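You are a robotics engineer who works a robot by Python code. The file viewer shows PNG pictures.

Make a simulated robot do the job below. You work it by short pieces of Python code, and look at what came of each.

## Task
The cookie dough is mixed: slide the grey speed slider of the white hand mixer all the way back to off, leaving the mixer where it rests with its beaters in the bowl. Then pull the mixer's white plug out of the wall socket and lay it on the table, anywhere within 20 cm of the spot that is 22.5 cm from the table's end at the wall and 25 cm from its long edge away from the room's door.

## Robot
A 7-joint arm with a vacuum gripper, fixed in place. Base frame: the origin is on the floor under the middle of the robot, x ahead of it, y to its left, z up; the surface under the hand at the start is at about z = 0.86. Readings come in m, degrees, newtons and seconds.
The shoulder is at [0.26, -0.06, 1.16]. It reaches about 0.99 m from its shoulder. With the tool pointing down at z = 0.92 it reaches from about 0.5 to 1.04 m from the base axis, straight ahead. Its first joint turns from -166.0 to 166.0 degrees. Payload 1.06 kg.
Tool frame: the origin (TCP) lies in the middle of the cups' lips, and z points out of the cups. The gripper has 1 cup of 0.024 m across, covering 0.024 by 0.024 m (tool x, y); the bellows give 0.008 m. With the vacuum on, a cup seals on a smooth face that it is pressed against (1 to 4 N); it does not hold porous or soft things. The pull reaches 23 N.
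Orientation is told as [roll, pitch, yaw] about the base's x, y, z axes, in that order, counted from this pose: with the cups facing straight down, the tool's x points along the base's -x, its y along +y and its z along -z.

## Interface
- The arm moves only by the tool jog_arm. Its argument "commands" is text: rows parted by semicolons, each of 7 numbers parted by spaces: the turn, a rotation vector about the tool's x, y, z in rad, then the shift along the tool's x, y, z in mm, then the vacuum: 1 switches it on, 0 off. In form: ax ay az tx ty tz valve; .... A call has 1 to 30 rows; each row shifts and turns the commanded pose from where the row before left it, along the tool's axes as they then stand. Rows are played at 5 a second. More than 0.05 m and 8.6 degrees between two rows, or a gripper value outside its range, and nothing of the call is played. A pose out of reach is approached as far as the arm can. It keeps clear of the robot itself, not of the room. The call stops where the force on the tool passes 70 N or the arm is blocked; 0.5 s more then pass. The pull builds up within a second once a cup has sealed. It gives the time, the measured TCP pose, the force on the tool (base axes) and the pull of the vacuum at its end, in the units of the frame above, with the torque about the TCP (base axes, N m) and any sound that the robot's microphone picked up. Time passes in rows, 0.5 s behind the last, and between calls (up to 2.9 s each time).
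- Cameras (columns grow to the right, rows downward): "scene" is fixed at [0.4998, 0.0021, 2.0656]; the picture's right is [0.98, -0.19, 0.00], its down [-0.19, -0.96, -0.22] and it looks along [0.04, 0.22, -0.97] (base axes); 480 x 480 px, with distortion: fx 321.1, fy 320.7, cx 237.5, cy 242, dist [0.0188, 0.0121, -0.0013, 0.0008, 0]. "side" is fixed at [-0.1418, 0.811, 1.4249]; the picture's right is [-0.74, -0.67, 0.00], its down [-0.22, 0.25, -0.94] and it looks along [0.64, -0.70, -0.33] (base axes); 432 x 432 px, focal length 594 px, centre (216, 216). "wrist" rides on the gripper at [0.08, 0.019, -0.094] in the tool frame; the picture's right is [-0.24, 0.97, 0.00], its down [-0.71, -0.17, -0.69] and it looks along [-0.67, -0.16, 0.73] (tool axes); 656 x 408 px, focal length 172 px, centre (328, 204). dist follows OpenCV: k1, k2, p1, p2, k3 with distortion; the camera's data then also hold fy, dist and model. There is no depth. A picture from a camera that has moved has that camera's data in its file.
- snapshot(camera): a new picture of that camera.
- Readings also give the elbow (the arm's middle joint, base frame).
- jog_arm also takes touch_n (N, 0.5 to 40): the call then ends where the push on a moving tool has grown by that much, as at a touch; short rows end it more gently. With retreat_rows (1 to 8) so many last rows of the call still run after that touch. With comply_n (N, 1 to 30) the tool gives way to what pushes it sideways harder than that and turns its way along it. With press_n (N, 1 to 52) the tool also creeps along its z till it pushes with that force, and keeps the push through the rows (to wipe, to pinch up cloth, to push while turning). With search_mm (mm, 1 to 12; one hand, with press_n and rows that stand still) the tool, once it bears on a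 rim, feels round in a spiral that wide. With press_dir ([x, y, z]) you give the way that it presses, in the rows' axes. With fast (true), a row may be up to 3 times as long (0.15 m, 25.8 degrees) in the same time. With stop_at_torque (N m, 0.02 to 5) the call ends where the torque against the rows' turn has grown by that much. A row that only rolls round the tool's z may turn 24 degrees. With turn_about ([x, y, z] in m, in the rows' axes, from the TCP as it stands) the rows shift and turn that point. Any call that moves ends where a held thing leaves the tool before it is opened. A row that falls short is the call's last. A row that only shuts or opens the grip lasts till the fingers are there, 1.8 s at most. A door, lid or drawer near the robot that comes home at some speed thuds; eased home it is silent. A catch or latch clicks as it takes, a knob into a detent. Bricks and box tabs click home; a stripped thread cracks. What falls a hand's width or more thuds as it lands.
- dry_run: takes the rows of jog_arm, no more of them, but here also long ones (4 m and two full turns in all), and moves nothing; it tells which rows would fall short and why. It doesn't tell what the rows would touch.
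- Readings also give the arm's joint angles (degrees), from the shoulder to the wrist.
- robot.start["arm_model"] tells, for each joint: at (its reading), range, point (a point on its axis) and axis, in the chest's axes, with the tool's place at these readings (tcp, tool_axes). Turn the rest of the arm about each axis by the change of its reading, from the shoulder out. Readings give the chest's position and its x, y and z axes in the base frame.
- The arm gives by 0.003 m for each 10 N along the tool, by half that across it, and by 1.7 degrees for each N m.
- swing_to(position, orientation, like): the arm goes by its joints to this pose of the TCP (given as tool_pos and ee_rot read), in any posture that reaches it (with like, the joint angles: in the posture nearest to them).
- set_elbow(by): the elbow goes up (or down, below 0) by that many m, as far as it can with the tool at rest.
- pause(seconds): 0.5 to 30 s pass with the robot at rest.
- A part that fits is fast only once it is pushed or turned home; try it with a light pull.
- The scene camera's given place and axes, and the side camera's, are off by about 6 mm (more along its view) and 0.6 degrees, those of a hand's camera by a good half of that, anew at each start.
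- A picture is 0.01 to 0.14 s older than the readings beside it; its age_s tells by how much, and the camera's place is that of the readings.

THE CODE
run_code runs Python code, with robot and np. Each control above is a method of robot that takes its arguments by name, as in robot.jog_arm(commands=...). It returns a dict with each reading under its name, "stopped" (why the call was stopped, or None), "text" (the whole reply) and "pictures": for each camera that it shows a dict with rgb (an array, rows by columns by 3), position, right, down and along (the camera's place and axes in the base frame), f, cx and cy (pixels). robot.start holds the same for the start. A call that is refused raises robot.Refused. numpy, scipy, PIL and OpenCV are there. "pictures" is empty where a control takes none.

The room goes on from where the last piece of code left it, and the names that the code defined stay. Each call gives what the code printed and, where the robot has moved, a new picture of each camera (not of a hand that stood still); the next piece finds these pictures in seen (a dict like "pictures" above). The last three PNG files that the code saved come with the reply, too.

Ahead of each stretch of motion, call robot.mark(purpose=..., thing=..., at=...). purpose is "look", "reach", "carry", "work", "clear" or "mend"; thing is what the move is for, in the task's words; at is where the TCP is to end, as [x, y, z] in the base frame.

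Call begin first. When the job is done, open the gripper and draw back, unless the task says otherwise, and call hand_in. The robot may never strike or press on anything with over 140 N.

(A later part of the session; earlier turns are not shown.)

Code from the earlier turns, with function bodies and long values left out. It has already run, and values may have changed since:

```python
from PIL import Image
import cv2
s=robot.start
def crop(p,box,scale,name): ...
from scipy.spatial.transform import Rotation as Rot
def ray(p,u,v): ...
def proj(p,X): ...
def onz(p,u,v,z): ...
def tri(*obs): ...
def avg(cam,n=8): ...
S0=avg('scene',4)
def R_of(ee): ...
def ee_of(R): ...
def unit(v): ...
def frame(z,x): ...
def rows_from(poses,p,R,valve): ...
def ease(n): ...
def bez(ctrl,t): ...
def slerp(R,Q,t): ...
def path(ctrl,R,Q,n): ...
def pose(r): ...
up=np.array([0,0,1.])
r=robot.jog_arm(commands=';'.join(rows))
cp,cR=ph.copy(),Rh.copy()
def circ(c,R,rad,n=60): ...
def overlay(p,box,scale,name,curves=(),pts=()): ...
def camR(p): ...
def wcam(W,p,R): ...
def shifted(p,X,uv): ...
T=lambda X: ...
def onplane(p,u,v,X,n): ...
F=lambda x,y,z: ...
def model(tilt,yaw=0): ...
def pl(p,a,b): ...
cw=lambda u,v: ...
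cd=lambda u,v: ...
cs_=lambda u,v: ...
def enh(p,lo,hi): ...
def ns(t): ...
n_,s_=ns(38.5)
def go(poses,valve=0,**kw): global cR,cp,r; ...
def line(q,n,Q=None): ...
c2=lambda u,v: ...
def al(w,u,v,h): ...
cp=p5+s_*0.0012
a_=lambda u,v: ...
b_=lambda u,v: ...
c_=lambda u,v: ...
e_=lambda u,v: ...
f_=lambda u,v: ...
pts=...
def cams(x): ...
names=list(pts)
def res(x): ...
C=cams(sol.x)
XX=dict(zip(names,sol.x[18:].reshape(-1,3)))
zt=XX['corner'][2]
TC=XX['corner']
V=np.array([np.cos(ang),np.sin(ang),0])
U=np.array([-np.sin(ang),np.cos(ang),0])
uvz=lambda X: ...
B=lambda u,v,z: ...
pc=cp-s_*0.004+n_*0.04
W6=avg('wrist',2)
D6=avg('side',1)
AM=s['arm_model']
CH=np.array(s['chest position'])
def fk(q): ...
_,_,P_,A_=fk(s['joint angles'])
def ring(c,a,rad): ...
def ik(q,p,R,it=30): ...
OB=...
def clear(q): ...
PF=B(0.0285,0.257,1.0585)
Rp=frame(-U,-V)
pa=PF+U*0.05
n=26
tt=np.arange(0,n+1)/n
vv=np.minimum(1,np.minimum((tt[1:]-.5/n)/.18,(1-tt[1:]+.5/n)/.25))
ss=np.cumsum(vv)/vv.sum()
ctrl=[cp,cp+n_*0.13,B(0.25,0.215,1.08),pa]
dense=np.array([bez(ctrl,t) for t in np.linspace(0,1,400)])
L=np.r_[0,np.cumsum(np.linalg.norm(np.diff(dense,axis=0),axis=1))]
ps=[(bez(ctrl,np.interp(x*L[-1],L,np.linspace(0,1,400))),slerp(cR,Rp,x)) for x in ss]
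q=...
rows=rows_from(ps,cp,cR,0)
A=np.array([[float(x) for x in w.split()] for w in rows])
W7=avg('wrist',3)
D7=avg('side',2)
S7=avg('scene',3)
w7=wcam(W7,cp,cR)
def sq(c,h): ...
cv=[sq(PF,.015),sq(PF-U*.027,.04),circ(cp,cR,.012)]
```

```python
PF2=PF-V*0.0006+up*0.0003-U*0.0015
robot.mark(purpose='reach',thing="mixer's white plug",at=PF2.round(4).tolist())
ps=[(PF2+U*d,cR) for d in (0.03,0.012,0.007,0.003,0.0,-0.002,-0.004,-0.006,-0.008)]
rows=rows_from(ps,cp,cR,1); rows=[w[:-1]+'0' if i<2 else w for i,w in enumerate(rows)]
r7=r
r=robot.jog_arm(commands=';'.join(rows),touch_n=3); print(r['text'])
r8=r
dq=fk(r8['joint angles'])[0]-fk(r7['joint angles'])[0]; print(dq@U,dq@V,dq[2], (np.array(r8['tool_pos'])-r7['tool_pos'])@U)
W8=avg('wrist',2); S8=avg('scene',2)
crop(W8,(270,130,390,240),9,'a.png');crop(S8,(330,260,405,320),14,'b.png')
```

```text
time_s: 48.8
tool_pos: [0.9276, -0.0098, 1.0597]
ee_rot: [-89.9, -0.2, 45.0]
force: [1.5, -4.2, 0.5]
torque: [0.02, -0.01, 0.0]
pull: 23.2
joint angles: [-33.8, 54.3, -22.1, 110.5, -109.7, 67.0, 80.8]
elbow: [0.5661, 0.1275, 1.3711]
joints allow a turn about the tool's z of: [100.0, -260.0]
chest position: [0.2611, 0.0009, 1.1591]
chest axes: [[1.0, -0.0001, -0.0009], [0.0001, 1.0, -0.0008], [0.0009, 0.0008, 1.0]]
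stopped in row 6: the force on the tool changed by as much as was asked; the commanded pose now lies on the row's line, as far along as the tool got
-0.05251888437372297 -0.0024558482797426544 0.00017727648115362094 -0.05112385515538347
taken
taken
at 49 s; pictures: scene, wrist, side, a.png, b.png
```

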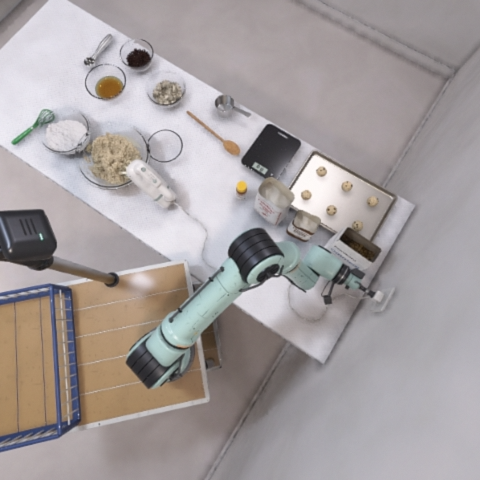

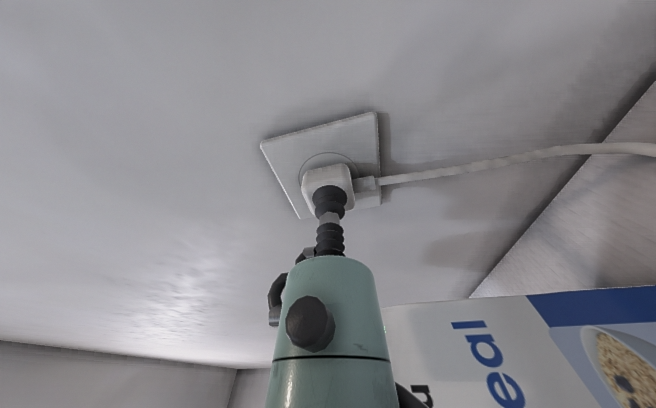

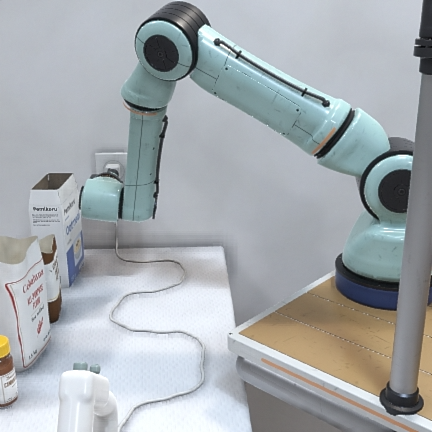

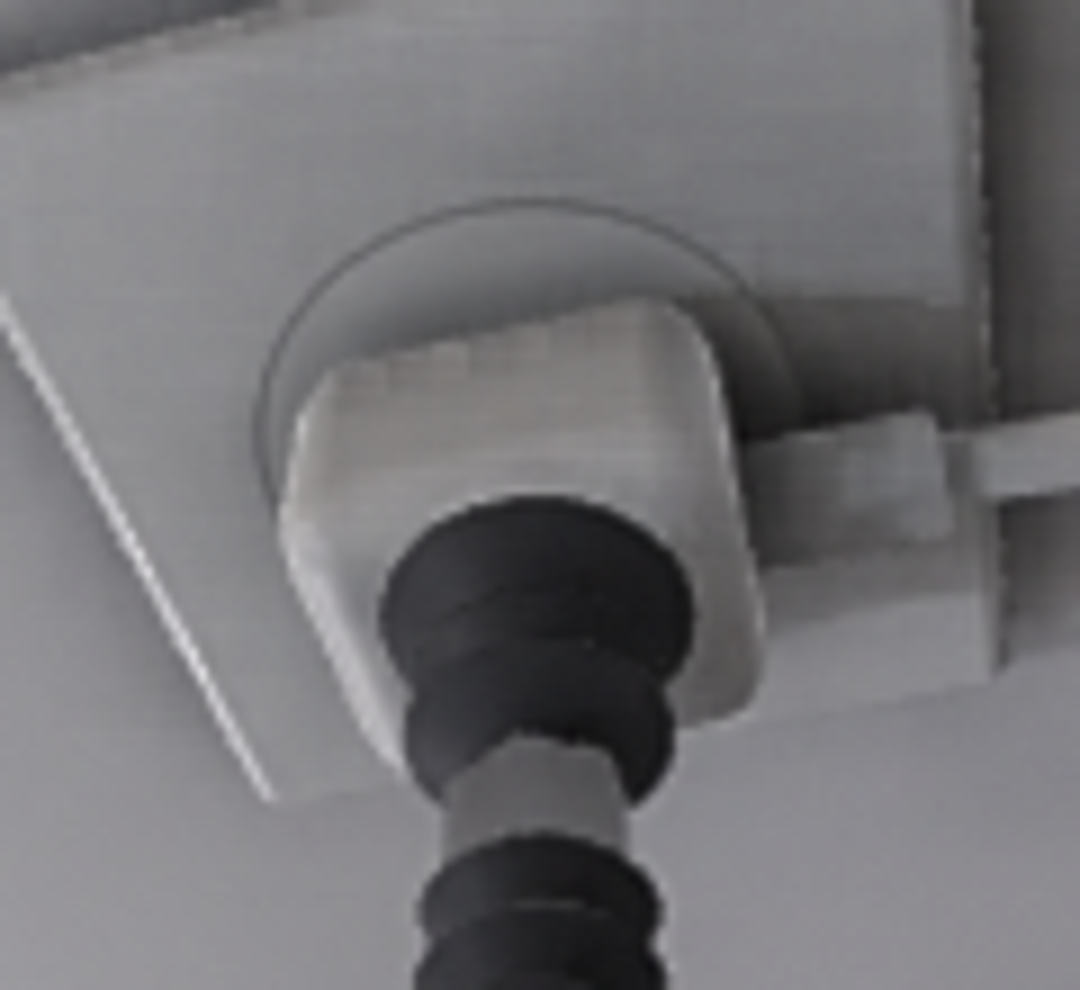

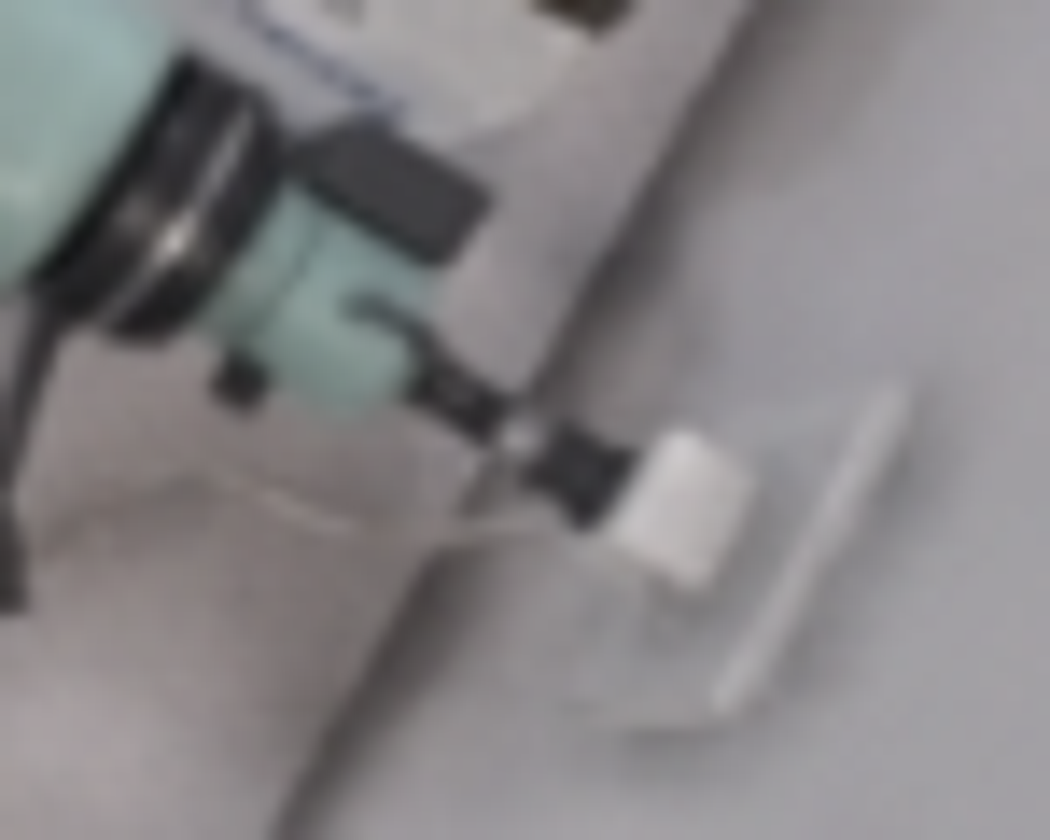

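```python
cp=PF2-U*0.0003
st=np.cumsum([1,1.5,1.5,2,2,2,2.5,2.5,3,3,3,4,5,6,6,5])/1000
robot.mark(purpose='work',thing="mixer's white plug",at=(cp+U*st[-1]).round(4).tolist())
go([(cp+U*d,cR) for d in st],valve=1); print(r['stopped'])
W9=avg('wrist',2); S9=avg('scene',2)
crop(W9,(260,90,420,240),7,'a.png');crop(S9,(330,260,405,320),14,'b.png')
```

```text
time_s: 52.3
tool_pos: [0.8906, 0.027, 1.06]
ee_rot: [-89.9, -0.2, 45.0]
force: [-0.2, -0.3, 0.5]
torque: [-0.05, -0.03, -0.01]
pull: 23.0
joint angles: [-38.1, 52.6, -20.0, 114.5, -105.7, 70.5, 81.0]
elbow: [0.5437, 0.1437, 1.3815]
joints allow a turn about the tool's z of: [90.0, -250.0]
chest position: [0.2607, 0.0013, 1.1596]
chest axes: [[1.0, -0.0001, -0.0008], [0.0001, 1.0, -0.0011], [0.0008, 0.0011, 1.0]]
heard: pop
cmd [0.8947 0.0242 1.0588] [-90.       0.      44.8783]
None
taken
taken
at 52 s; pictures: scene, wrist, side, a.png, b.png
```

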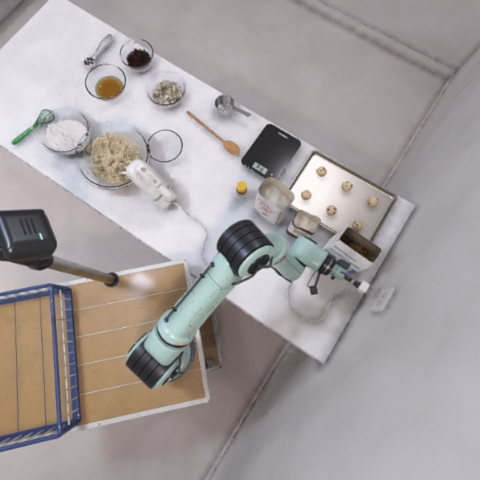

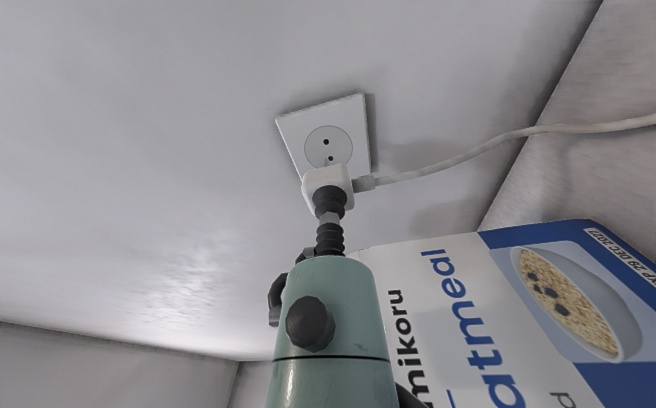

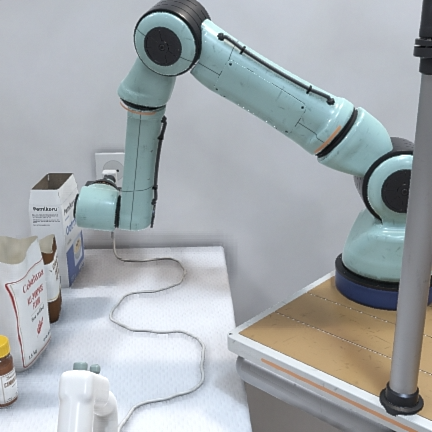

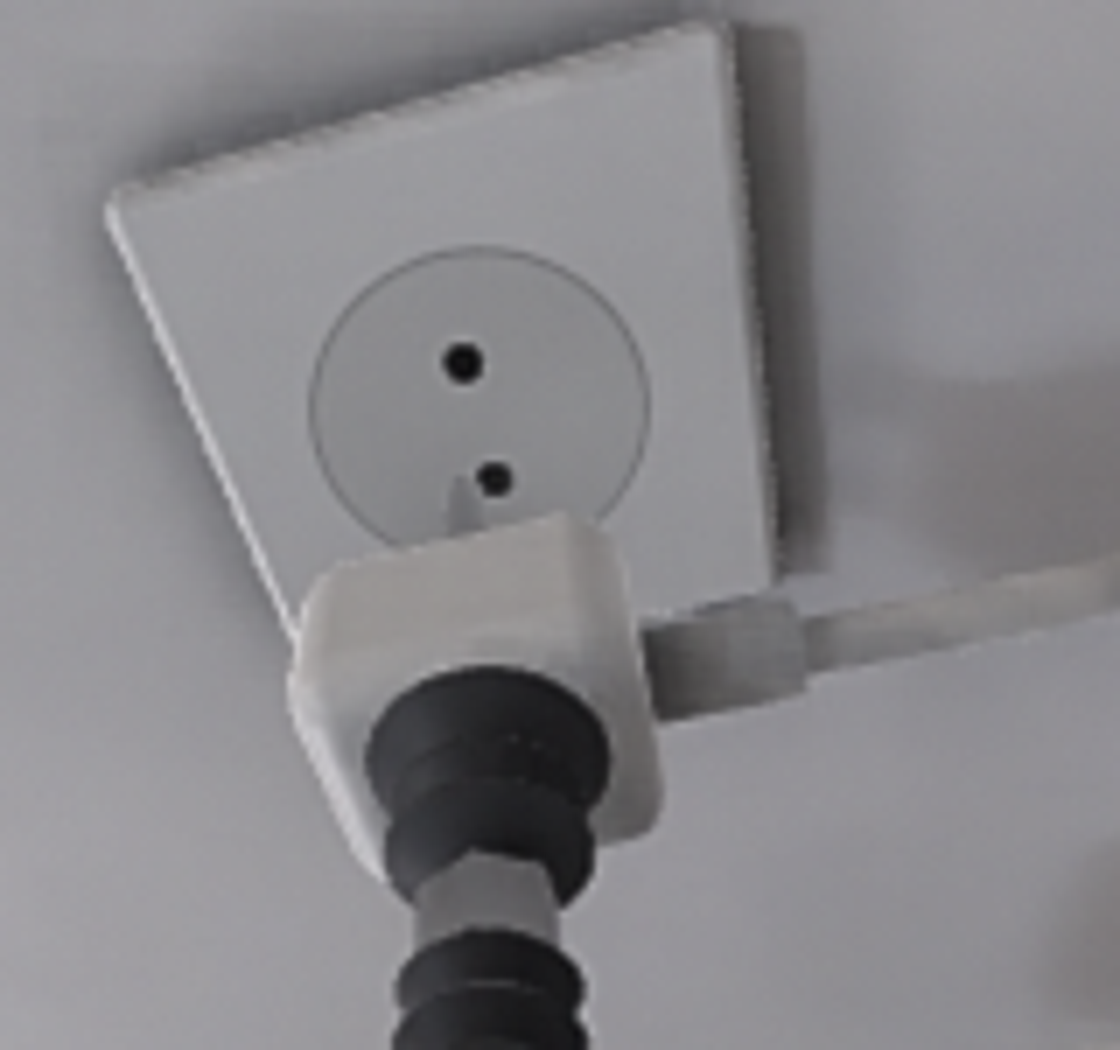

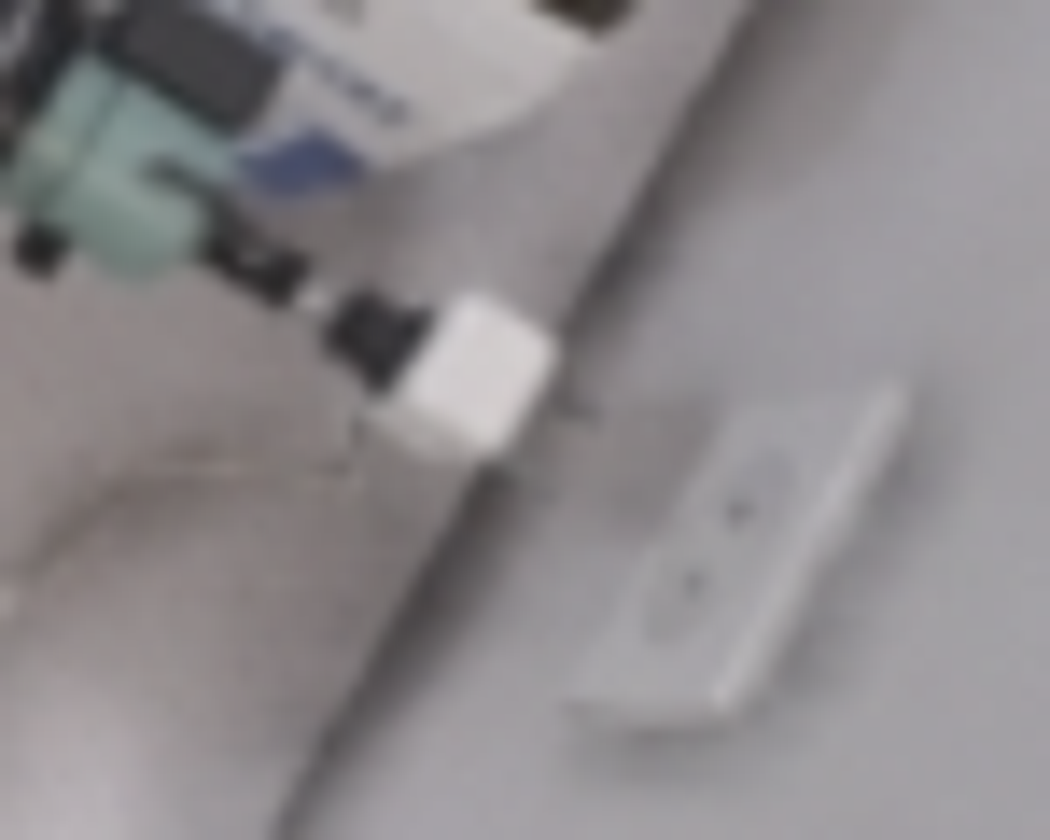

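```python
def topview(cam,name,z=0.863):
    us=np.arange(-0.05,0.8,0.001); vs=np.arange(0.5,-0.05,-0.001)
    G=np.array([[u,v] for v in vs for u in us]); X=np.array([TC[0],TC[1],z])+G[:,:1]*U+G[:,1:]*V
    uv=proj(cam,X).reshape(len(vs),len(us),2).astype(np.float32)-0.5
    im=cv2.remap(cam['rgb'],uv[...,0],uv[...,1],cv2.INTER_CUBIC)
    for u in np.arange(0,0.8,0.1):
        for v in np.arange(0,0.5,0.1): cv2.drawMarker(im,(int((u+.05)*1000),int((.5-v)*1000)),(0,0,255),cv2.MARKER_CROSS,6,1)
    cv2.circle(im,(275,250),200,(255,0,0),1); cv2.circle(im,(275,250),3,(255,0,0),1)
    Image.fromarray(im).save(name)
topview(dict(C['D'],rgb=seen['side']['rgb']),'a.png')
def Rplace(head,tilt):
    h=-U*np.cos(np.radians(head))+V*np.sin(np.radians(head)); return frame(h*np.cos(np.radians(tilt))-up*np.sin(np.radians(tilt)),up)
for head,tilt in ((0,30),(20,30),(35,30),(50,30),(35,35)):
    Rq=Rplace(head,tilt); pq=B(0.225,0.255,zt+0.045)
    ps=path([cp,B(0.18,0.24,1.04),pq+up*0.06,pq],cR,Rq,22); q=r['joint angles']; cl=[];qs=[]
    for p,R in ps: q=ik(q,p,R); cl.append(list(clear(q).values())); qs.append(q)
    print(head,tilt,q.round(0),np.min(cl,0),np.abs(np.diff(qs,axis=0)).max(0).round(1), fk(q)[2][5]+fk(q)[3][5]*.1)
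```

```text
0 30 [-45.  57. -10. 118. -91.  52.  -7.] [0.037 0.035 0.035 0.238 0.034] [1.  0.8 0.8 1.5 1.5 1.6 6.1] [0.5935 0.184  0.9951]
20 30 [ -49.   55.  -22.  126. -126.   45.   11.] [0.037 0.035 0.078 0.236 0.034] [1.1 0.5 0.3 1.8 1.5 2.4 4.9] [0.6007 0.1082 1.0219]
35 30 [ -48.   55.  -28.  128. -153.   47.   24.] [0.037 0.036 0.083 0.247 0.034] [1.1 0.4 0.6 2.1 3.3 2.5 4.1] [0.6237 0.0647 1.0399]
50 30 [ -48.   57.  -35.  128. -177.   52.   34.] [0.037 0.036 0.086 0.263 0.034] [1.2 0.5 1.2 2.3 5.  2.5 3.6] [0.653  0.0334 1.0537]
35 35 [ -46.   53.  -28.  127. -156.   41.   23.] [0.037 0.036 0.084 0.251 0.035] [1.1 0.4 0.5 2.1 3.5 2.9 4.2] [0.6351 0.0622 1.0517]
at 52 s; pictures: a.png
```

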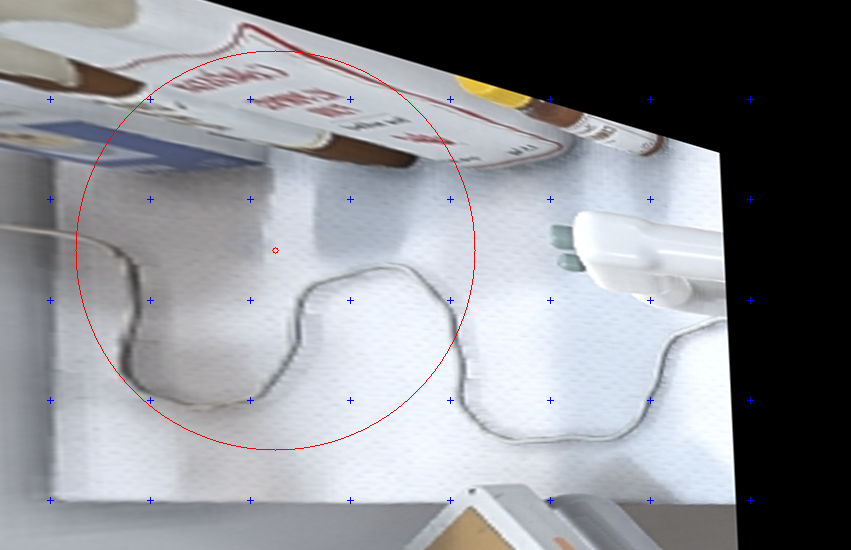

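```python
Rq=Rplace(20,30); pq=B(0.232,0.25,zt+0.048)
ps=path([cp,B(0.19,0.245,1.04),pq+up*0.06,pq],cR,Rq,22)
d=robot.dry_run(commands=';'.join(rows_from(ps,cp,cR,1))); print(d['text'])
if 'every row' in d['text']:
    robot.mark(purpose='carry',thing="mixer's white plug",at=(pq-up*0.017).round(4).tolist())
    go(ps,valve=1); print(r['stopped'],clear(r['joint angles']))
    Wa=avg('wrist',1);Da=avg('side',2)
    crop(Wa,(240,90,460,260),5,'a.png');crop(Da,(60,220,210,340),7,'b.png')
```

```text
every row is in reach
time_s: 56.9
tool_pos: [0.7768, 0.1328, 0.91]
ee_rot: [-0.1, 60.0, 154.7]
force: [0.7, 0.2, -0.2]
torque: [0.03, -0.02, 0.0]
pull: 22.6
joint angles: [-49.3, 54.0, -20.5, 127.7, -124.4, 45.8, 10.7]
elbow: [0.503, 0.2013, 1.3745]
joints allow a turn about the tool's z of: [220.0, -230.0]
chest position: [0.2603, 0.0009, 1.1596]
chest axes: [[1.0, 0.0, -0.0006], [0.0, 1.0, -0.0008], [0.0006, 0.0008, 1.0]]
cmd [0.7806 0.1297 0.9094] [  0.      60.     154.8783]
None {'box': 0.079, 'sugar': 0.061, 'flour': 0.093, 'mixer': 0.228, 'table': 0.04}
taken
taken
at 57 s; pictures: scene, wrist, side, a.png, b.png
```

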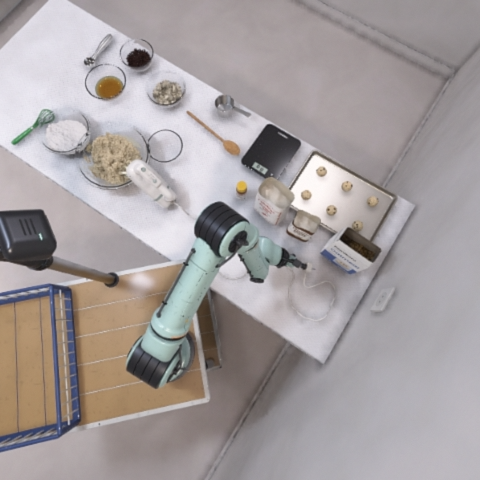

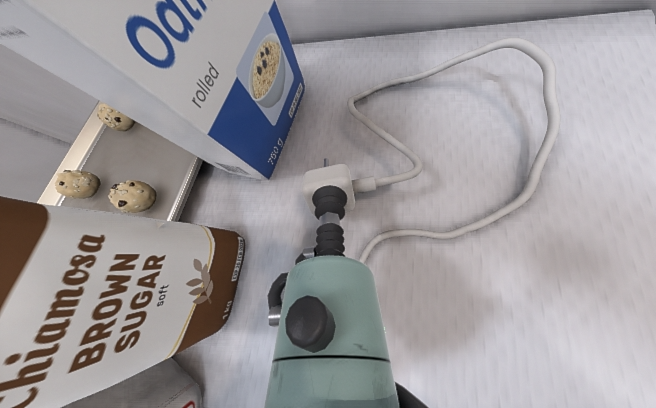

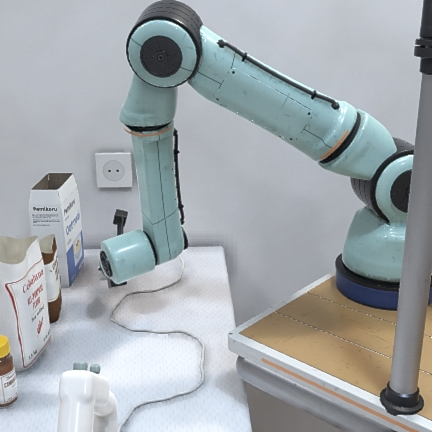

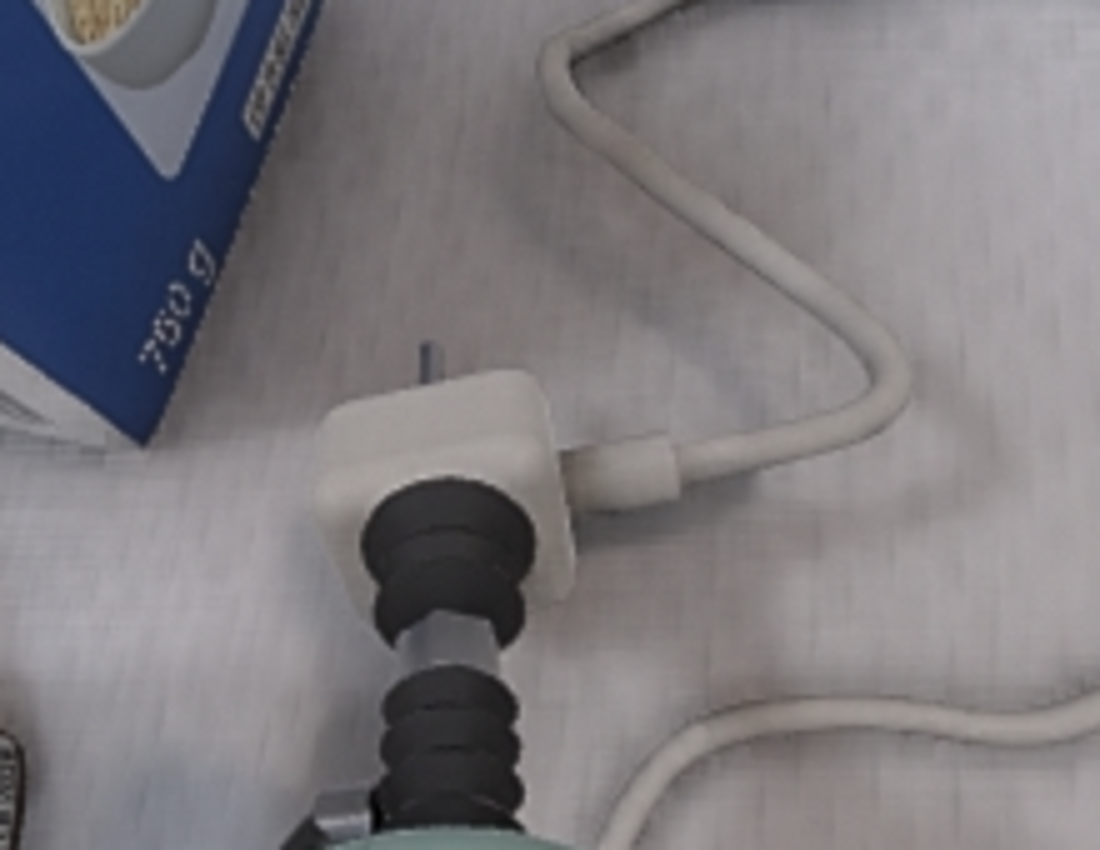

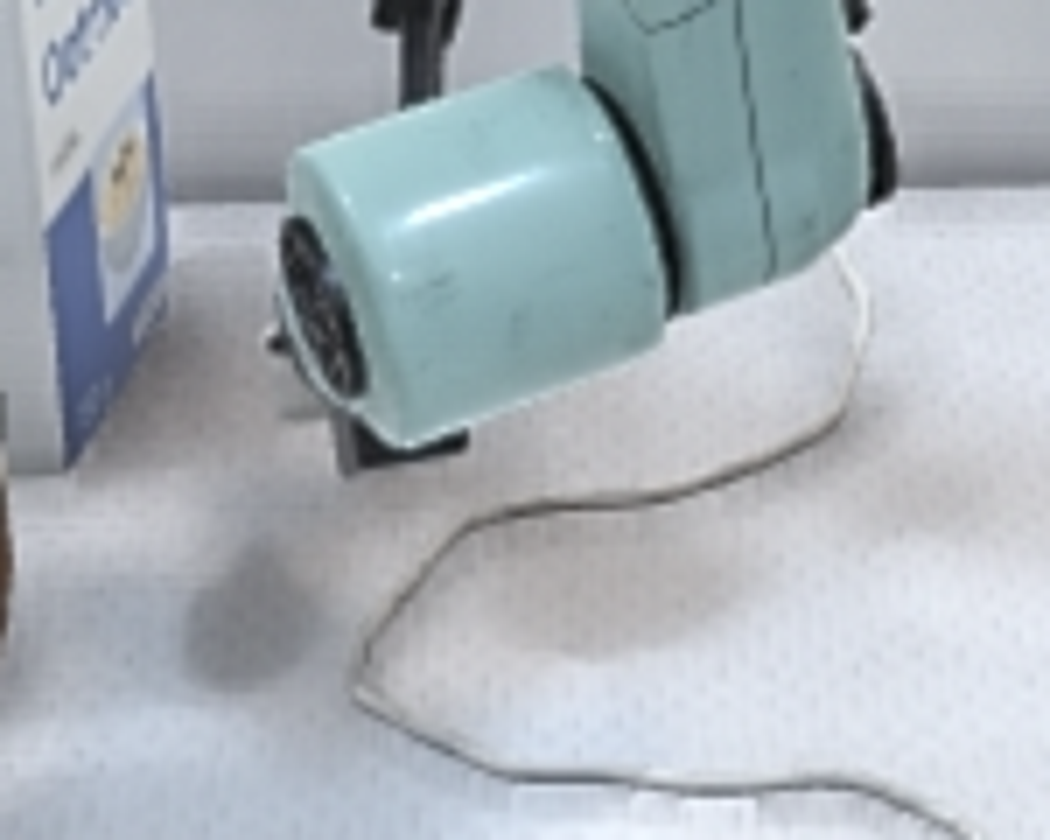

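```python
ra=r; pq0=cp.copy()
go([(cp-up*d/1000,cR) for d in (4,8,11,13,15,17,19,21,23,25)],valve=1,touch_n=1.5); print(r['stopped'])
print(fk(r['joint angles'])[0]-fk(ra['joint angles'])[0],np.array(r['tool_pos'])-ra['tool_pos'])
Wb=avg('wrist',1);Db=avg('side',2)
crop(Wb,(240,90,460,260),5,'a.png');crop(Db,(60,220,210,340),7,'b.png')
```

```text
time_s: 59.0
tool_pos: [0.7764, 0.1333, 0.8936]
ee_rot: [-0.3, 60.0, 154.6]
force: [0.1, 0.6, 0.4]
torque: [0.0, -0.01, 0.03]
pull: 22.6
joint angles: [-48.6, 56.4, -19.8, 126.5, -124.8, 46.5, 12.1]
elbow: [0.5112, 0.2015, 1.3567]
joints allow a turn about the tool's z of: [220.0, -240.0]
chest position: [0.2604, 0.0009, 1.1596]
chest axes: [[1.0, 0.0, -0.0006], [0.0, 1.0, -0.0007], [0.0006, 0.0007, 1.0]]
stopped in row 8: the force on the tool changed by as much as was asked; the commanded pose now lies on the row's line, as far along as the tool got
cmd [0.7806 0.1297 0.8844] [  0.      60.     154.8783]
stopped in row 8: the force on the tool changed by as much as was asked; the commanded pose now lies on the row's line, as far along as the tool got
[ 0.001  -0.0009 -0.0177] [-0.0004  0.0005 -0.0164]
taken
taken
at 59 s; pictures: scene, wrist, side, a.png, b.png
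```

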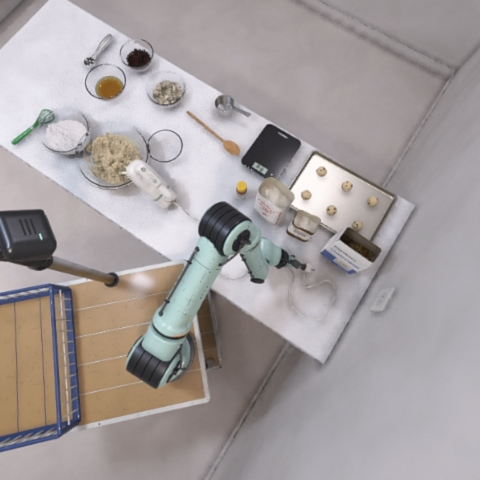

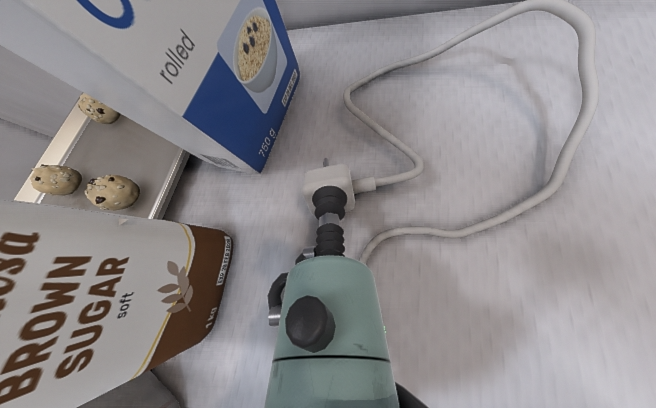

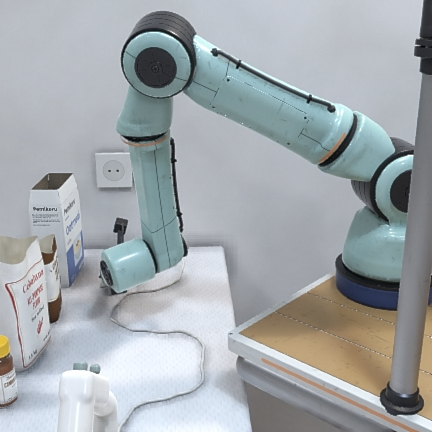

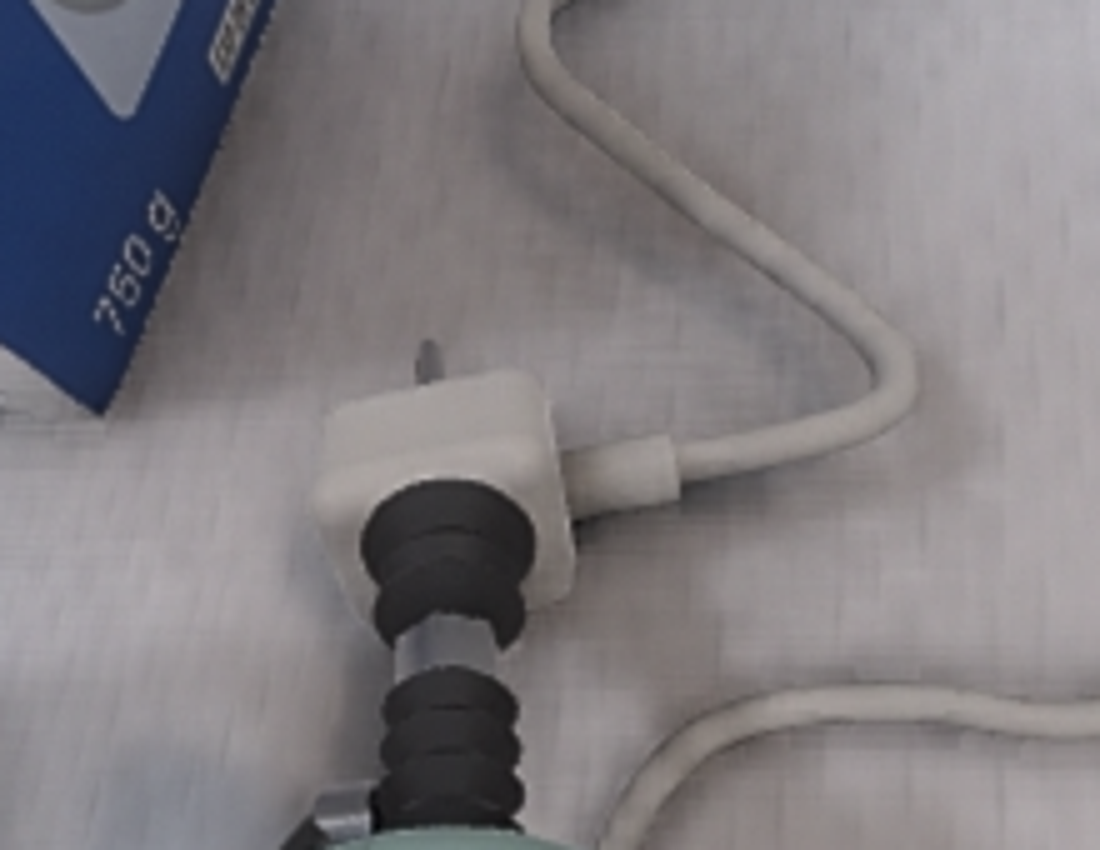

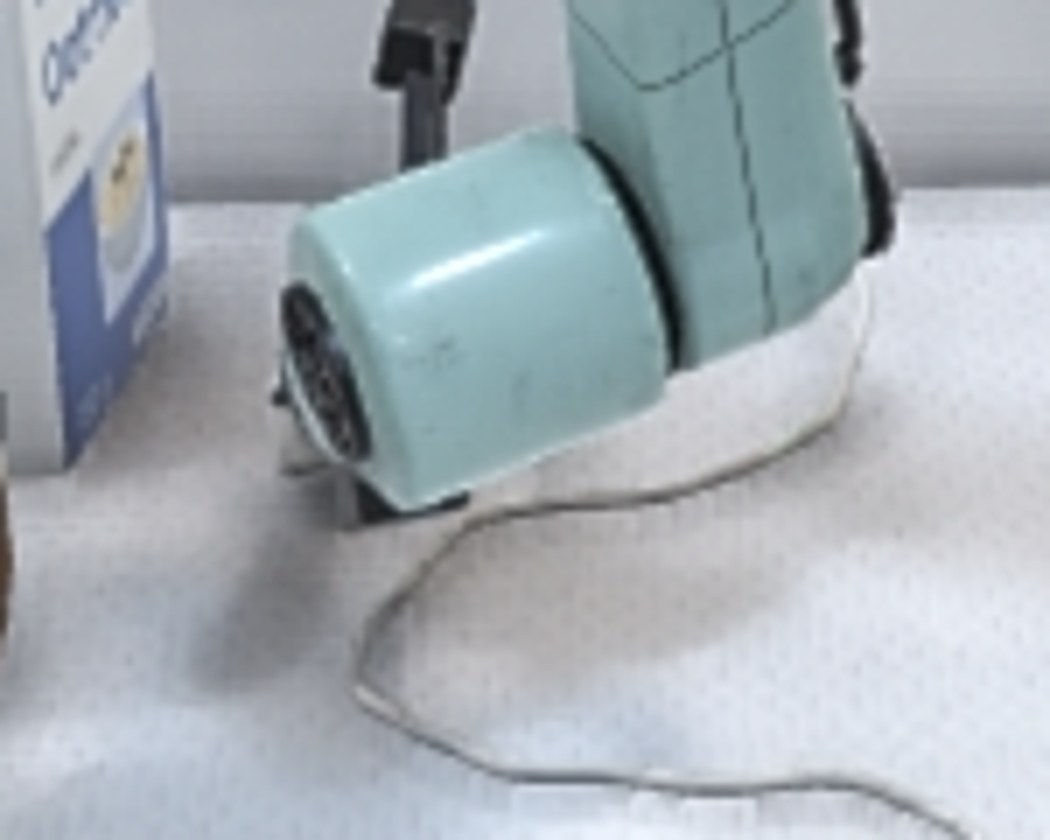

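```python
cp=pq0-up*0.017
pe=cp-cR[:,2]*0.06+up*0.13-V*0.02
robot.mark(purpose='clear',thing="mixer's white plug",at=pe.round(4).tolist())
go([(cp,cR)]*4+path([cp,cp-cR[:,2]*0.05,pe],cR,cR,11),valve=0); print(r['stopped'])
Wc=avg('wrist',2);Dc=avg('side',2);Sc=avg('scene',4)
crop(Wc,(0,0,656,408),2,'a.png');crop(Dc,(40,220,220,340),6,'b.png')
Image.fromarray(np.hstack([S0['rgb'][20:380,:430],Sc['rgb'][20:380,:430]])).resize((1720,720),Image.BICUBIC).save('c.png')
```

```text
time_s: 62.6
tool_pos: [0.7153, 0.1408, 1.0523]
ee_rot: [-0.2, 59.9, 154.6]
force: [-0.1, -0.6, 0.9]
torque: [0.0, -0.01, 0.03]
pull: 0.0
joint angles: [-58.2, 31.4, -22.2, 140.4, -111.2, 45.5, -5.9]
elbow: [0.4034, 0.1408, 1.4941]
joints allow a turn about the tool's z of: [180.0, -220.0]
chest position: [0.2616, 0.0002, 1.1599]
chest axes: [[1.0, 0.0, -0.001], [0.0, 1.0, -0.0003], [0.001, 0.0003, 1.0]]
cmd [0.7193 0.1377 1.0524] [  0.      60.     154.8783]
None
taken
taken
taken
at 63 s; pictures: scene, wrist, side, a.png, b.png, c.png
```

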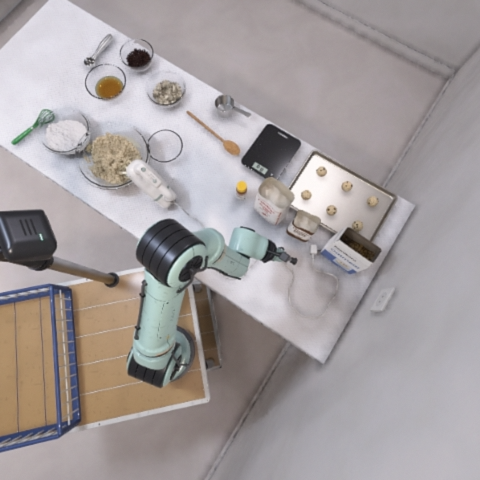

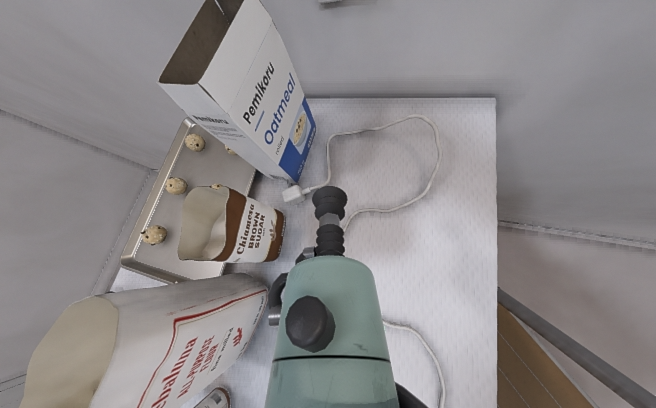

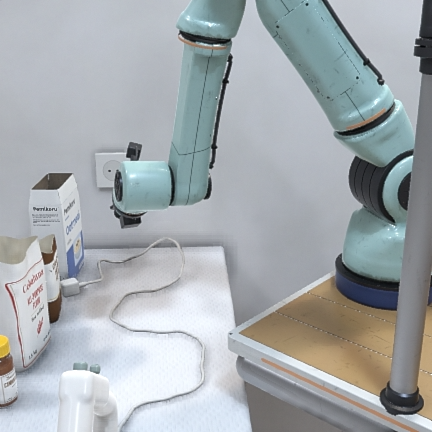

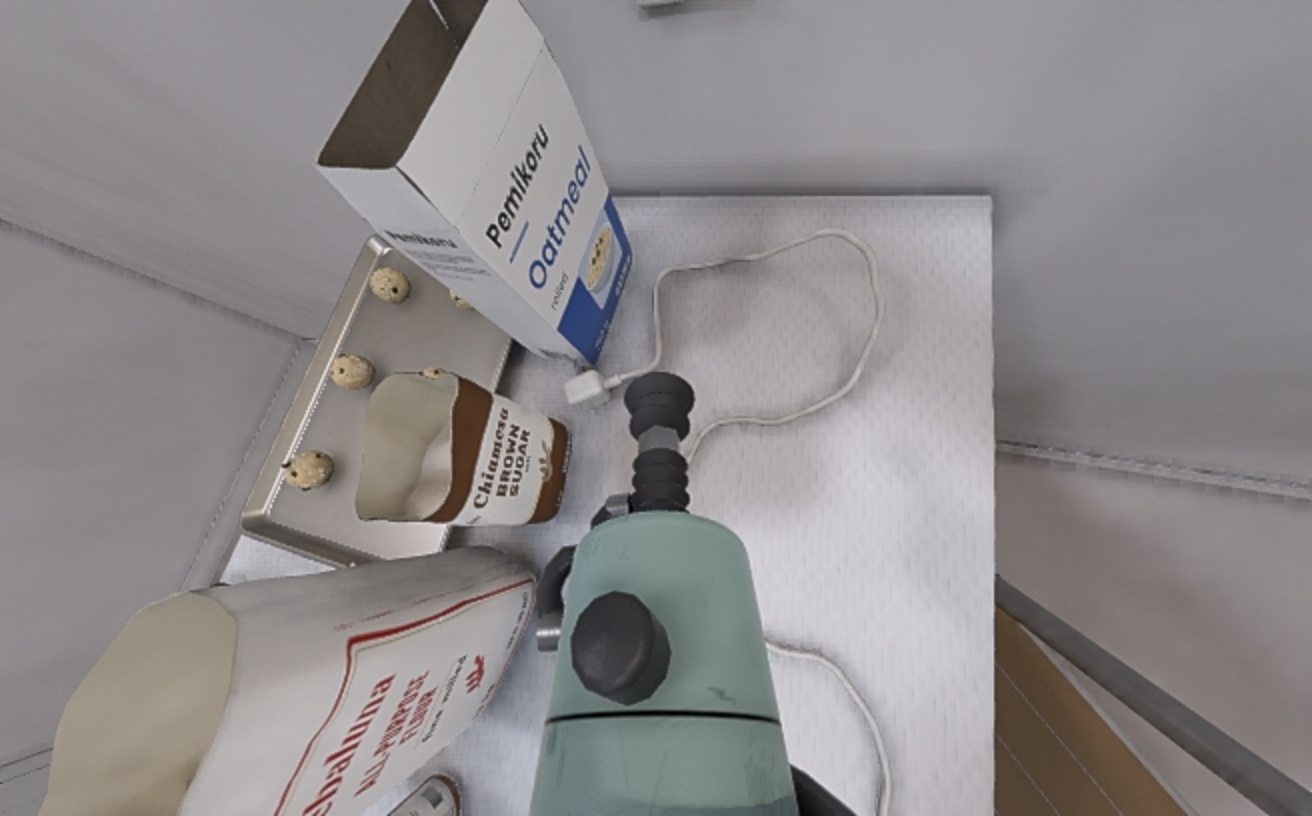

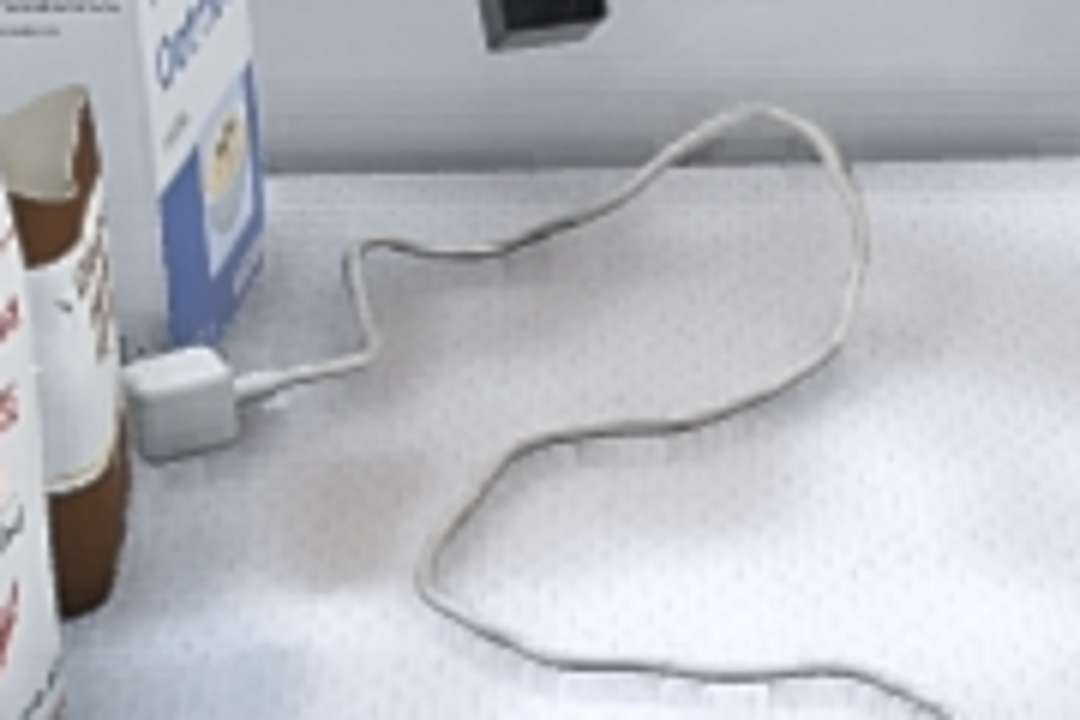

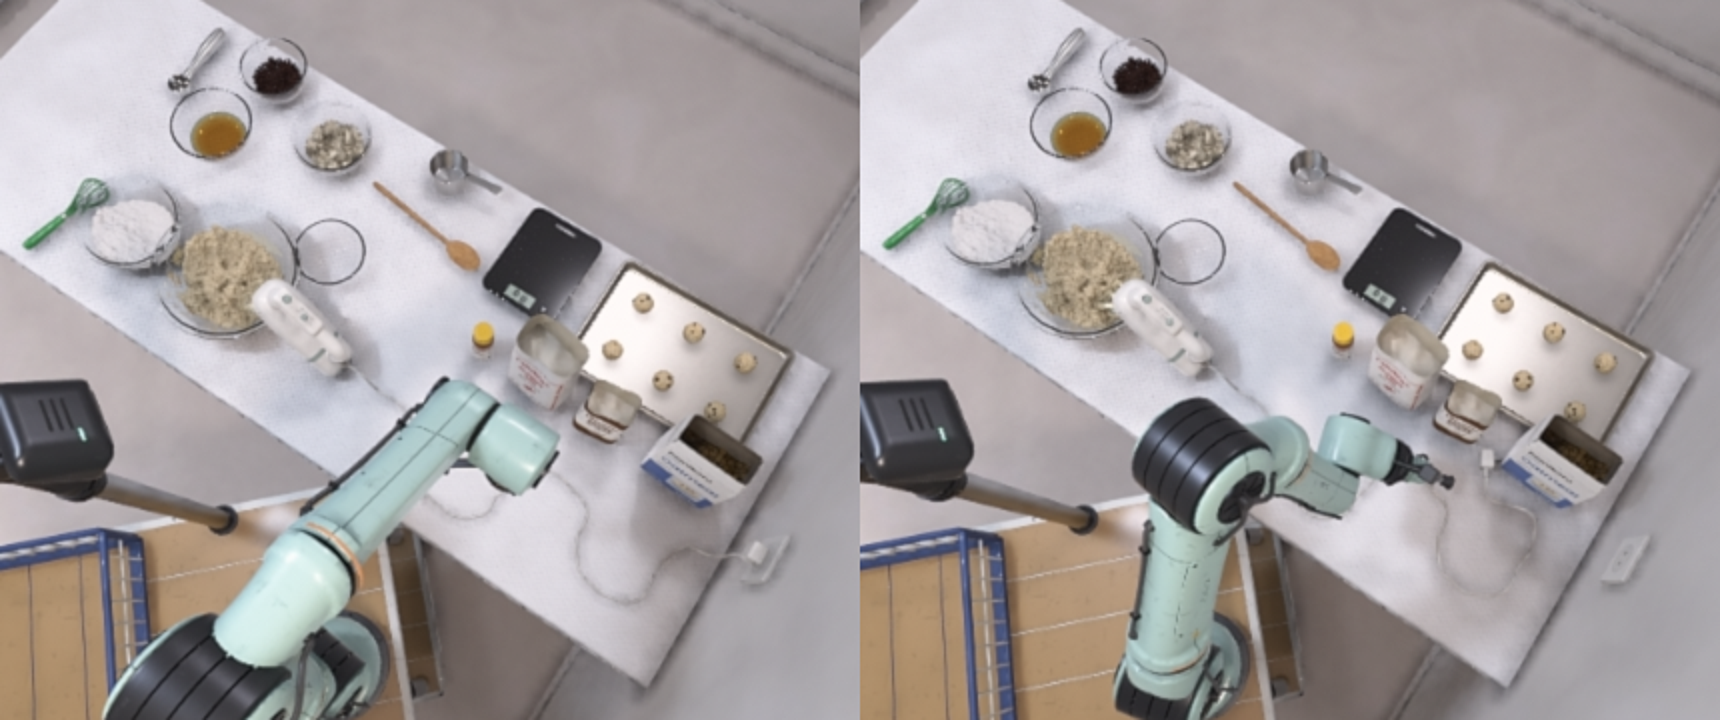

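```python
X,e=tri((C['S'],(1487-860)/2,20+459/2),(C['D'],40+182/6,220+403/6),(wcam(Wc,cp,cR),293,194))
print(uvz(X),e,'dist from spot',np.hypot(uvz(X)[0]-.225,uvz(X)[1]-.25),'height',X[2]-zt)
print(robot.pause(seconds=2)['text'])
Wd=avg('wrist',2);Dd=avg('side',2);Sd=avg('scene',3)
Image.fromarray(np.hstack([Wc['rgb'][150:230,255:345],Wd['rgb'][150:230,255:345]])).resize((180*8,640),Image.BICUBIC).save('a.png')
Image.fromarray(np.hstack([D6['rgb'][345:432,50:130],Dc['rgb'][345:432,50:130],Dd['rgb'][345:432,50:130]])).resize((240*7,87*7),Image.BICUBIC).save('b.png')
Image.fromarray(np.hstack([S0['rgb'][140:220,110:195],Sd['rgb'][140:220,110:195]])).resize((170*9,720),Image.BICUBIC).save('c.png')
```

```text
[0.238  0.3315 0.8761] [[0.7, 0.7], [-0.8, -0.7], [0.1, 2.3]] dist from spot 0.08257339635487868 height 0.014727902311893248
time_s: 64.6
tool_pos: [0.7154, 0.1408, 1.0518]
ee_rot: [-0.1, 59.9, 154.6]
force: [-0.3, 1.6, 0.8]
mean force: [-0.16, -0.25, 0.18]
torque: [-0.04, -0.01, -0.01]
pull: 0.1
joint angles: [-58.2, 31.5, -22.2, 140.3, -111.2, 45.5, -5.8]
elbow: [0.4026, 0.1429, 1.493]
chest position: [0.2617, 0.0002, 1.1599]
chest axes: [[1.0, 0.0, -0.001], [0.0, 1.0, -0.0004], [0.001, 0.0004, 1.0]]
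taken
taken
taken
at 65 s; pictures: scene, wrist, side, a.png, b.png, c.png
```

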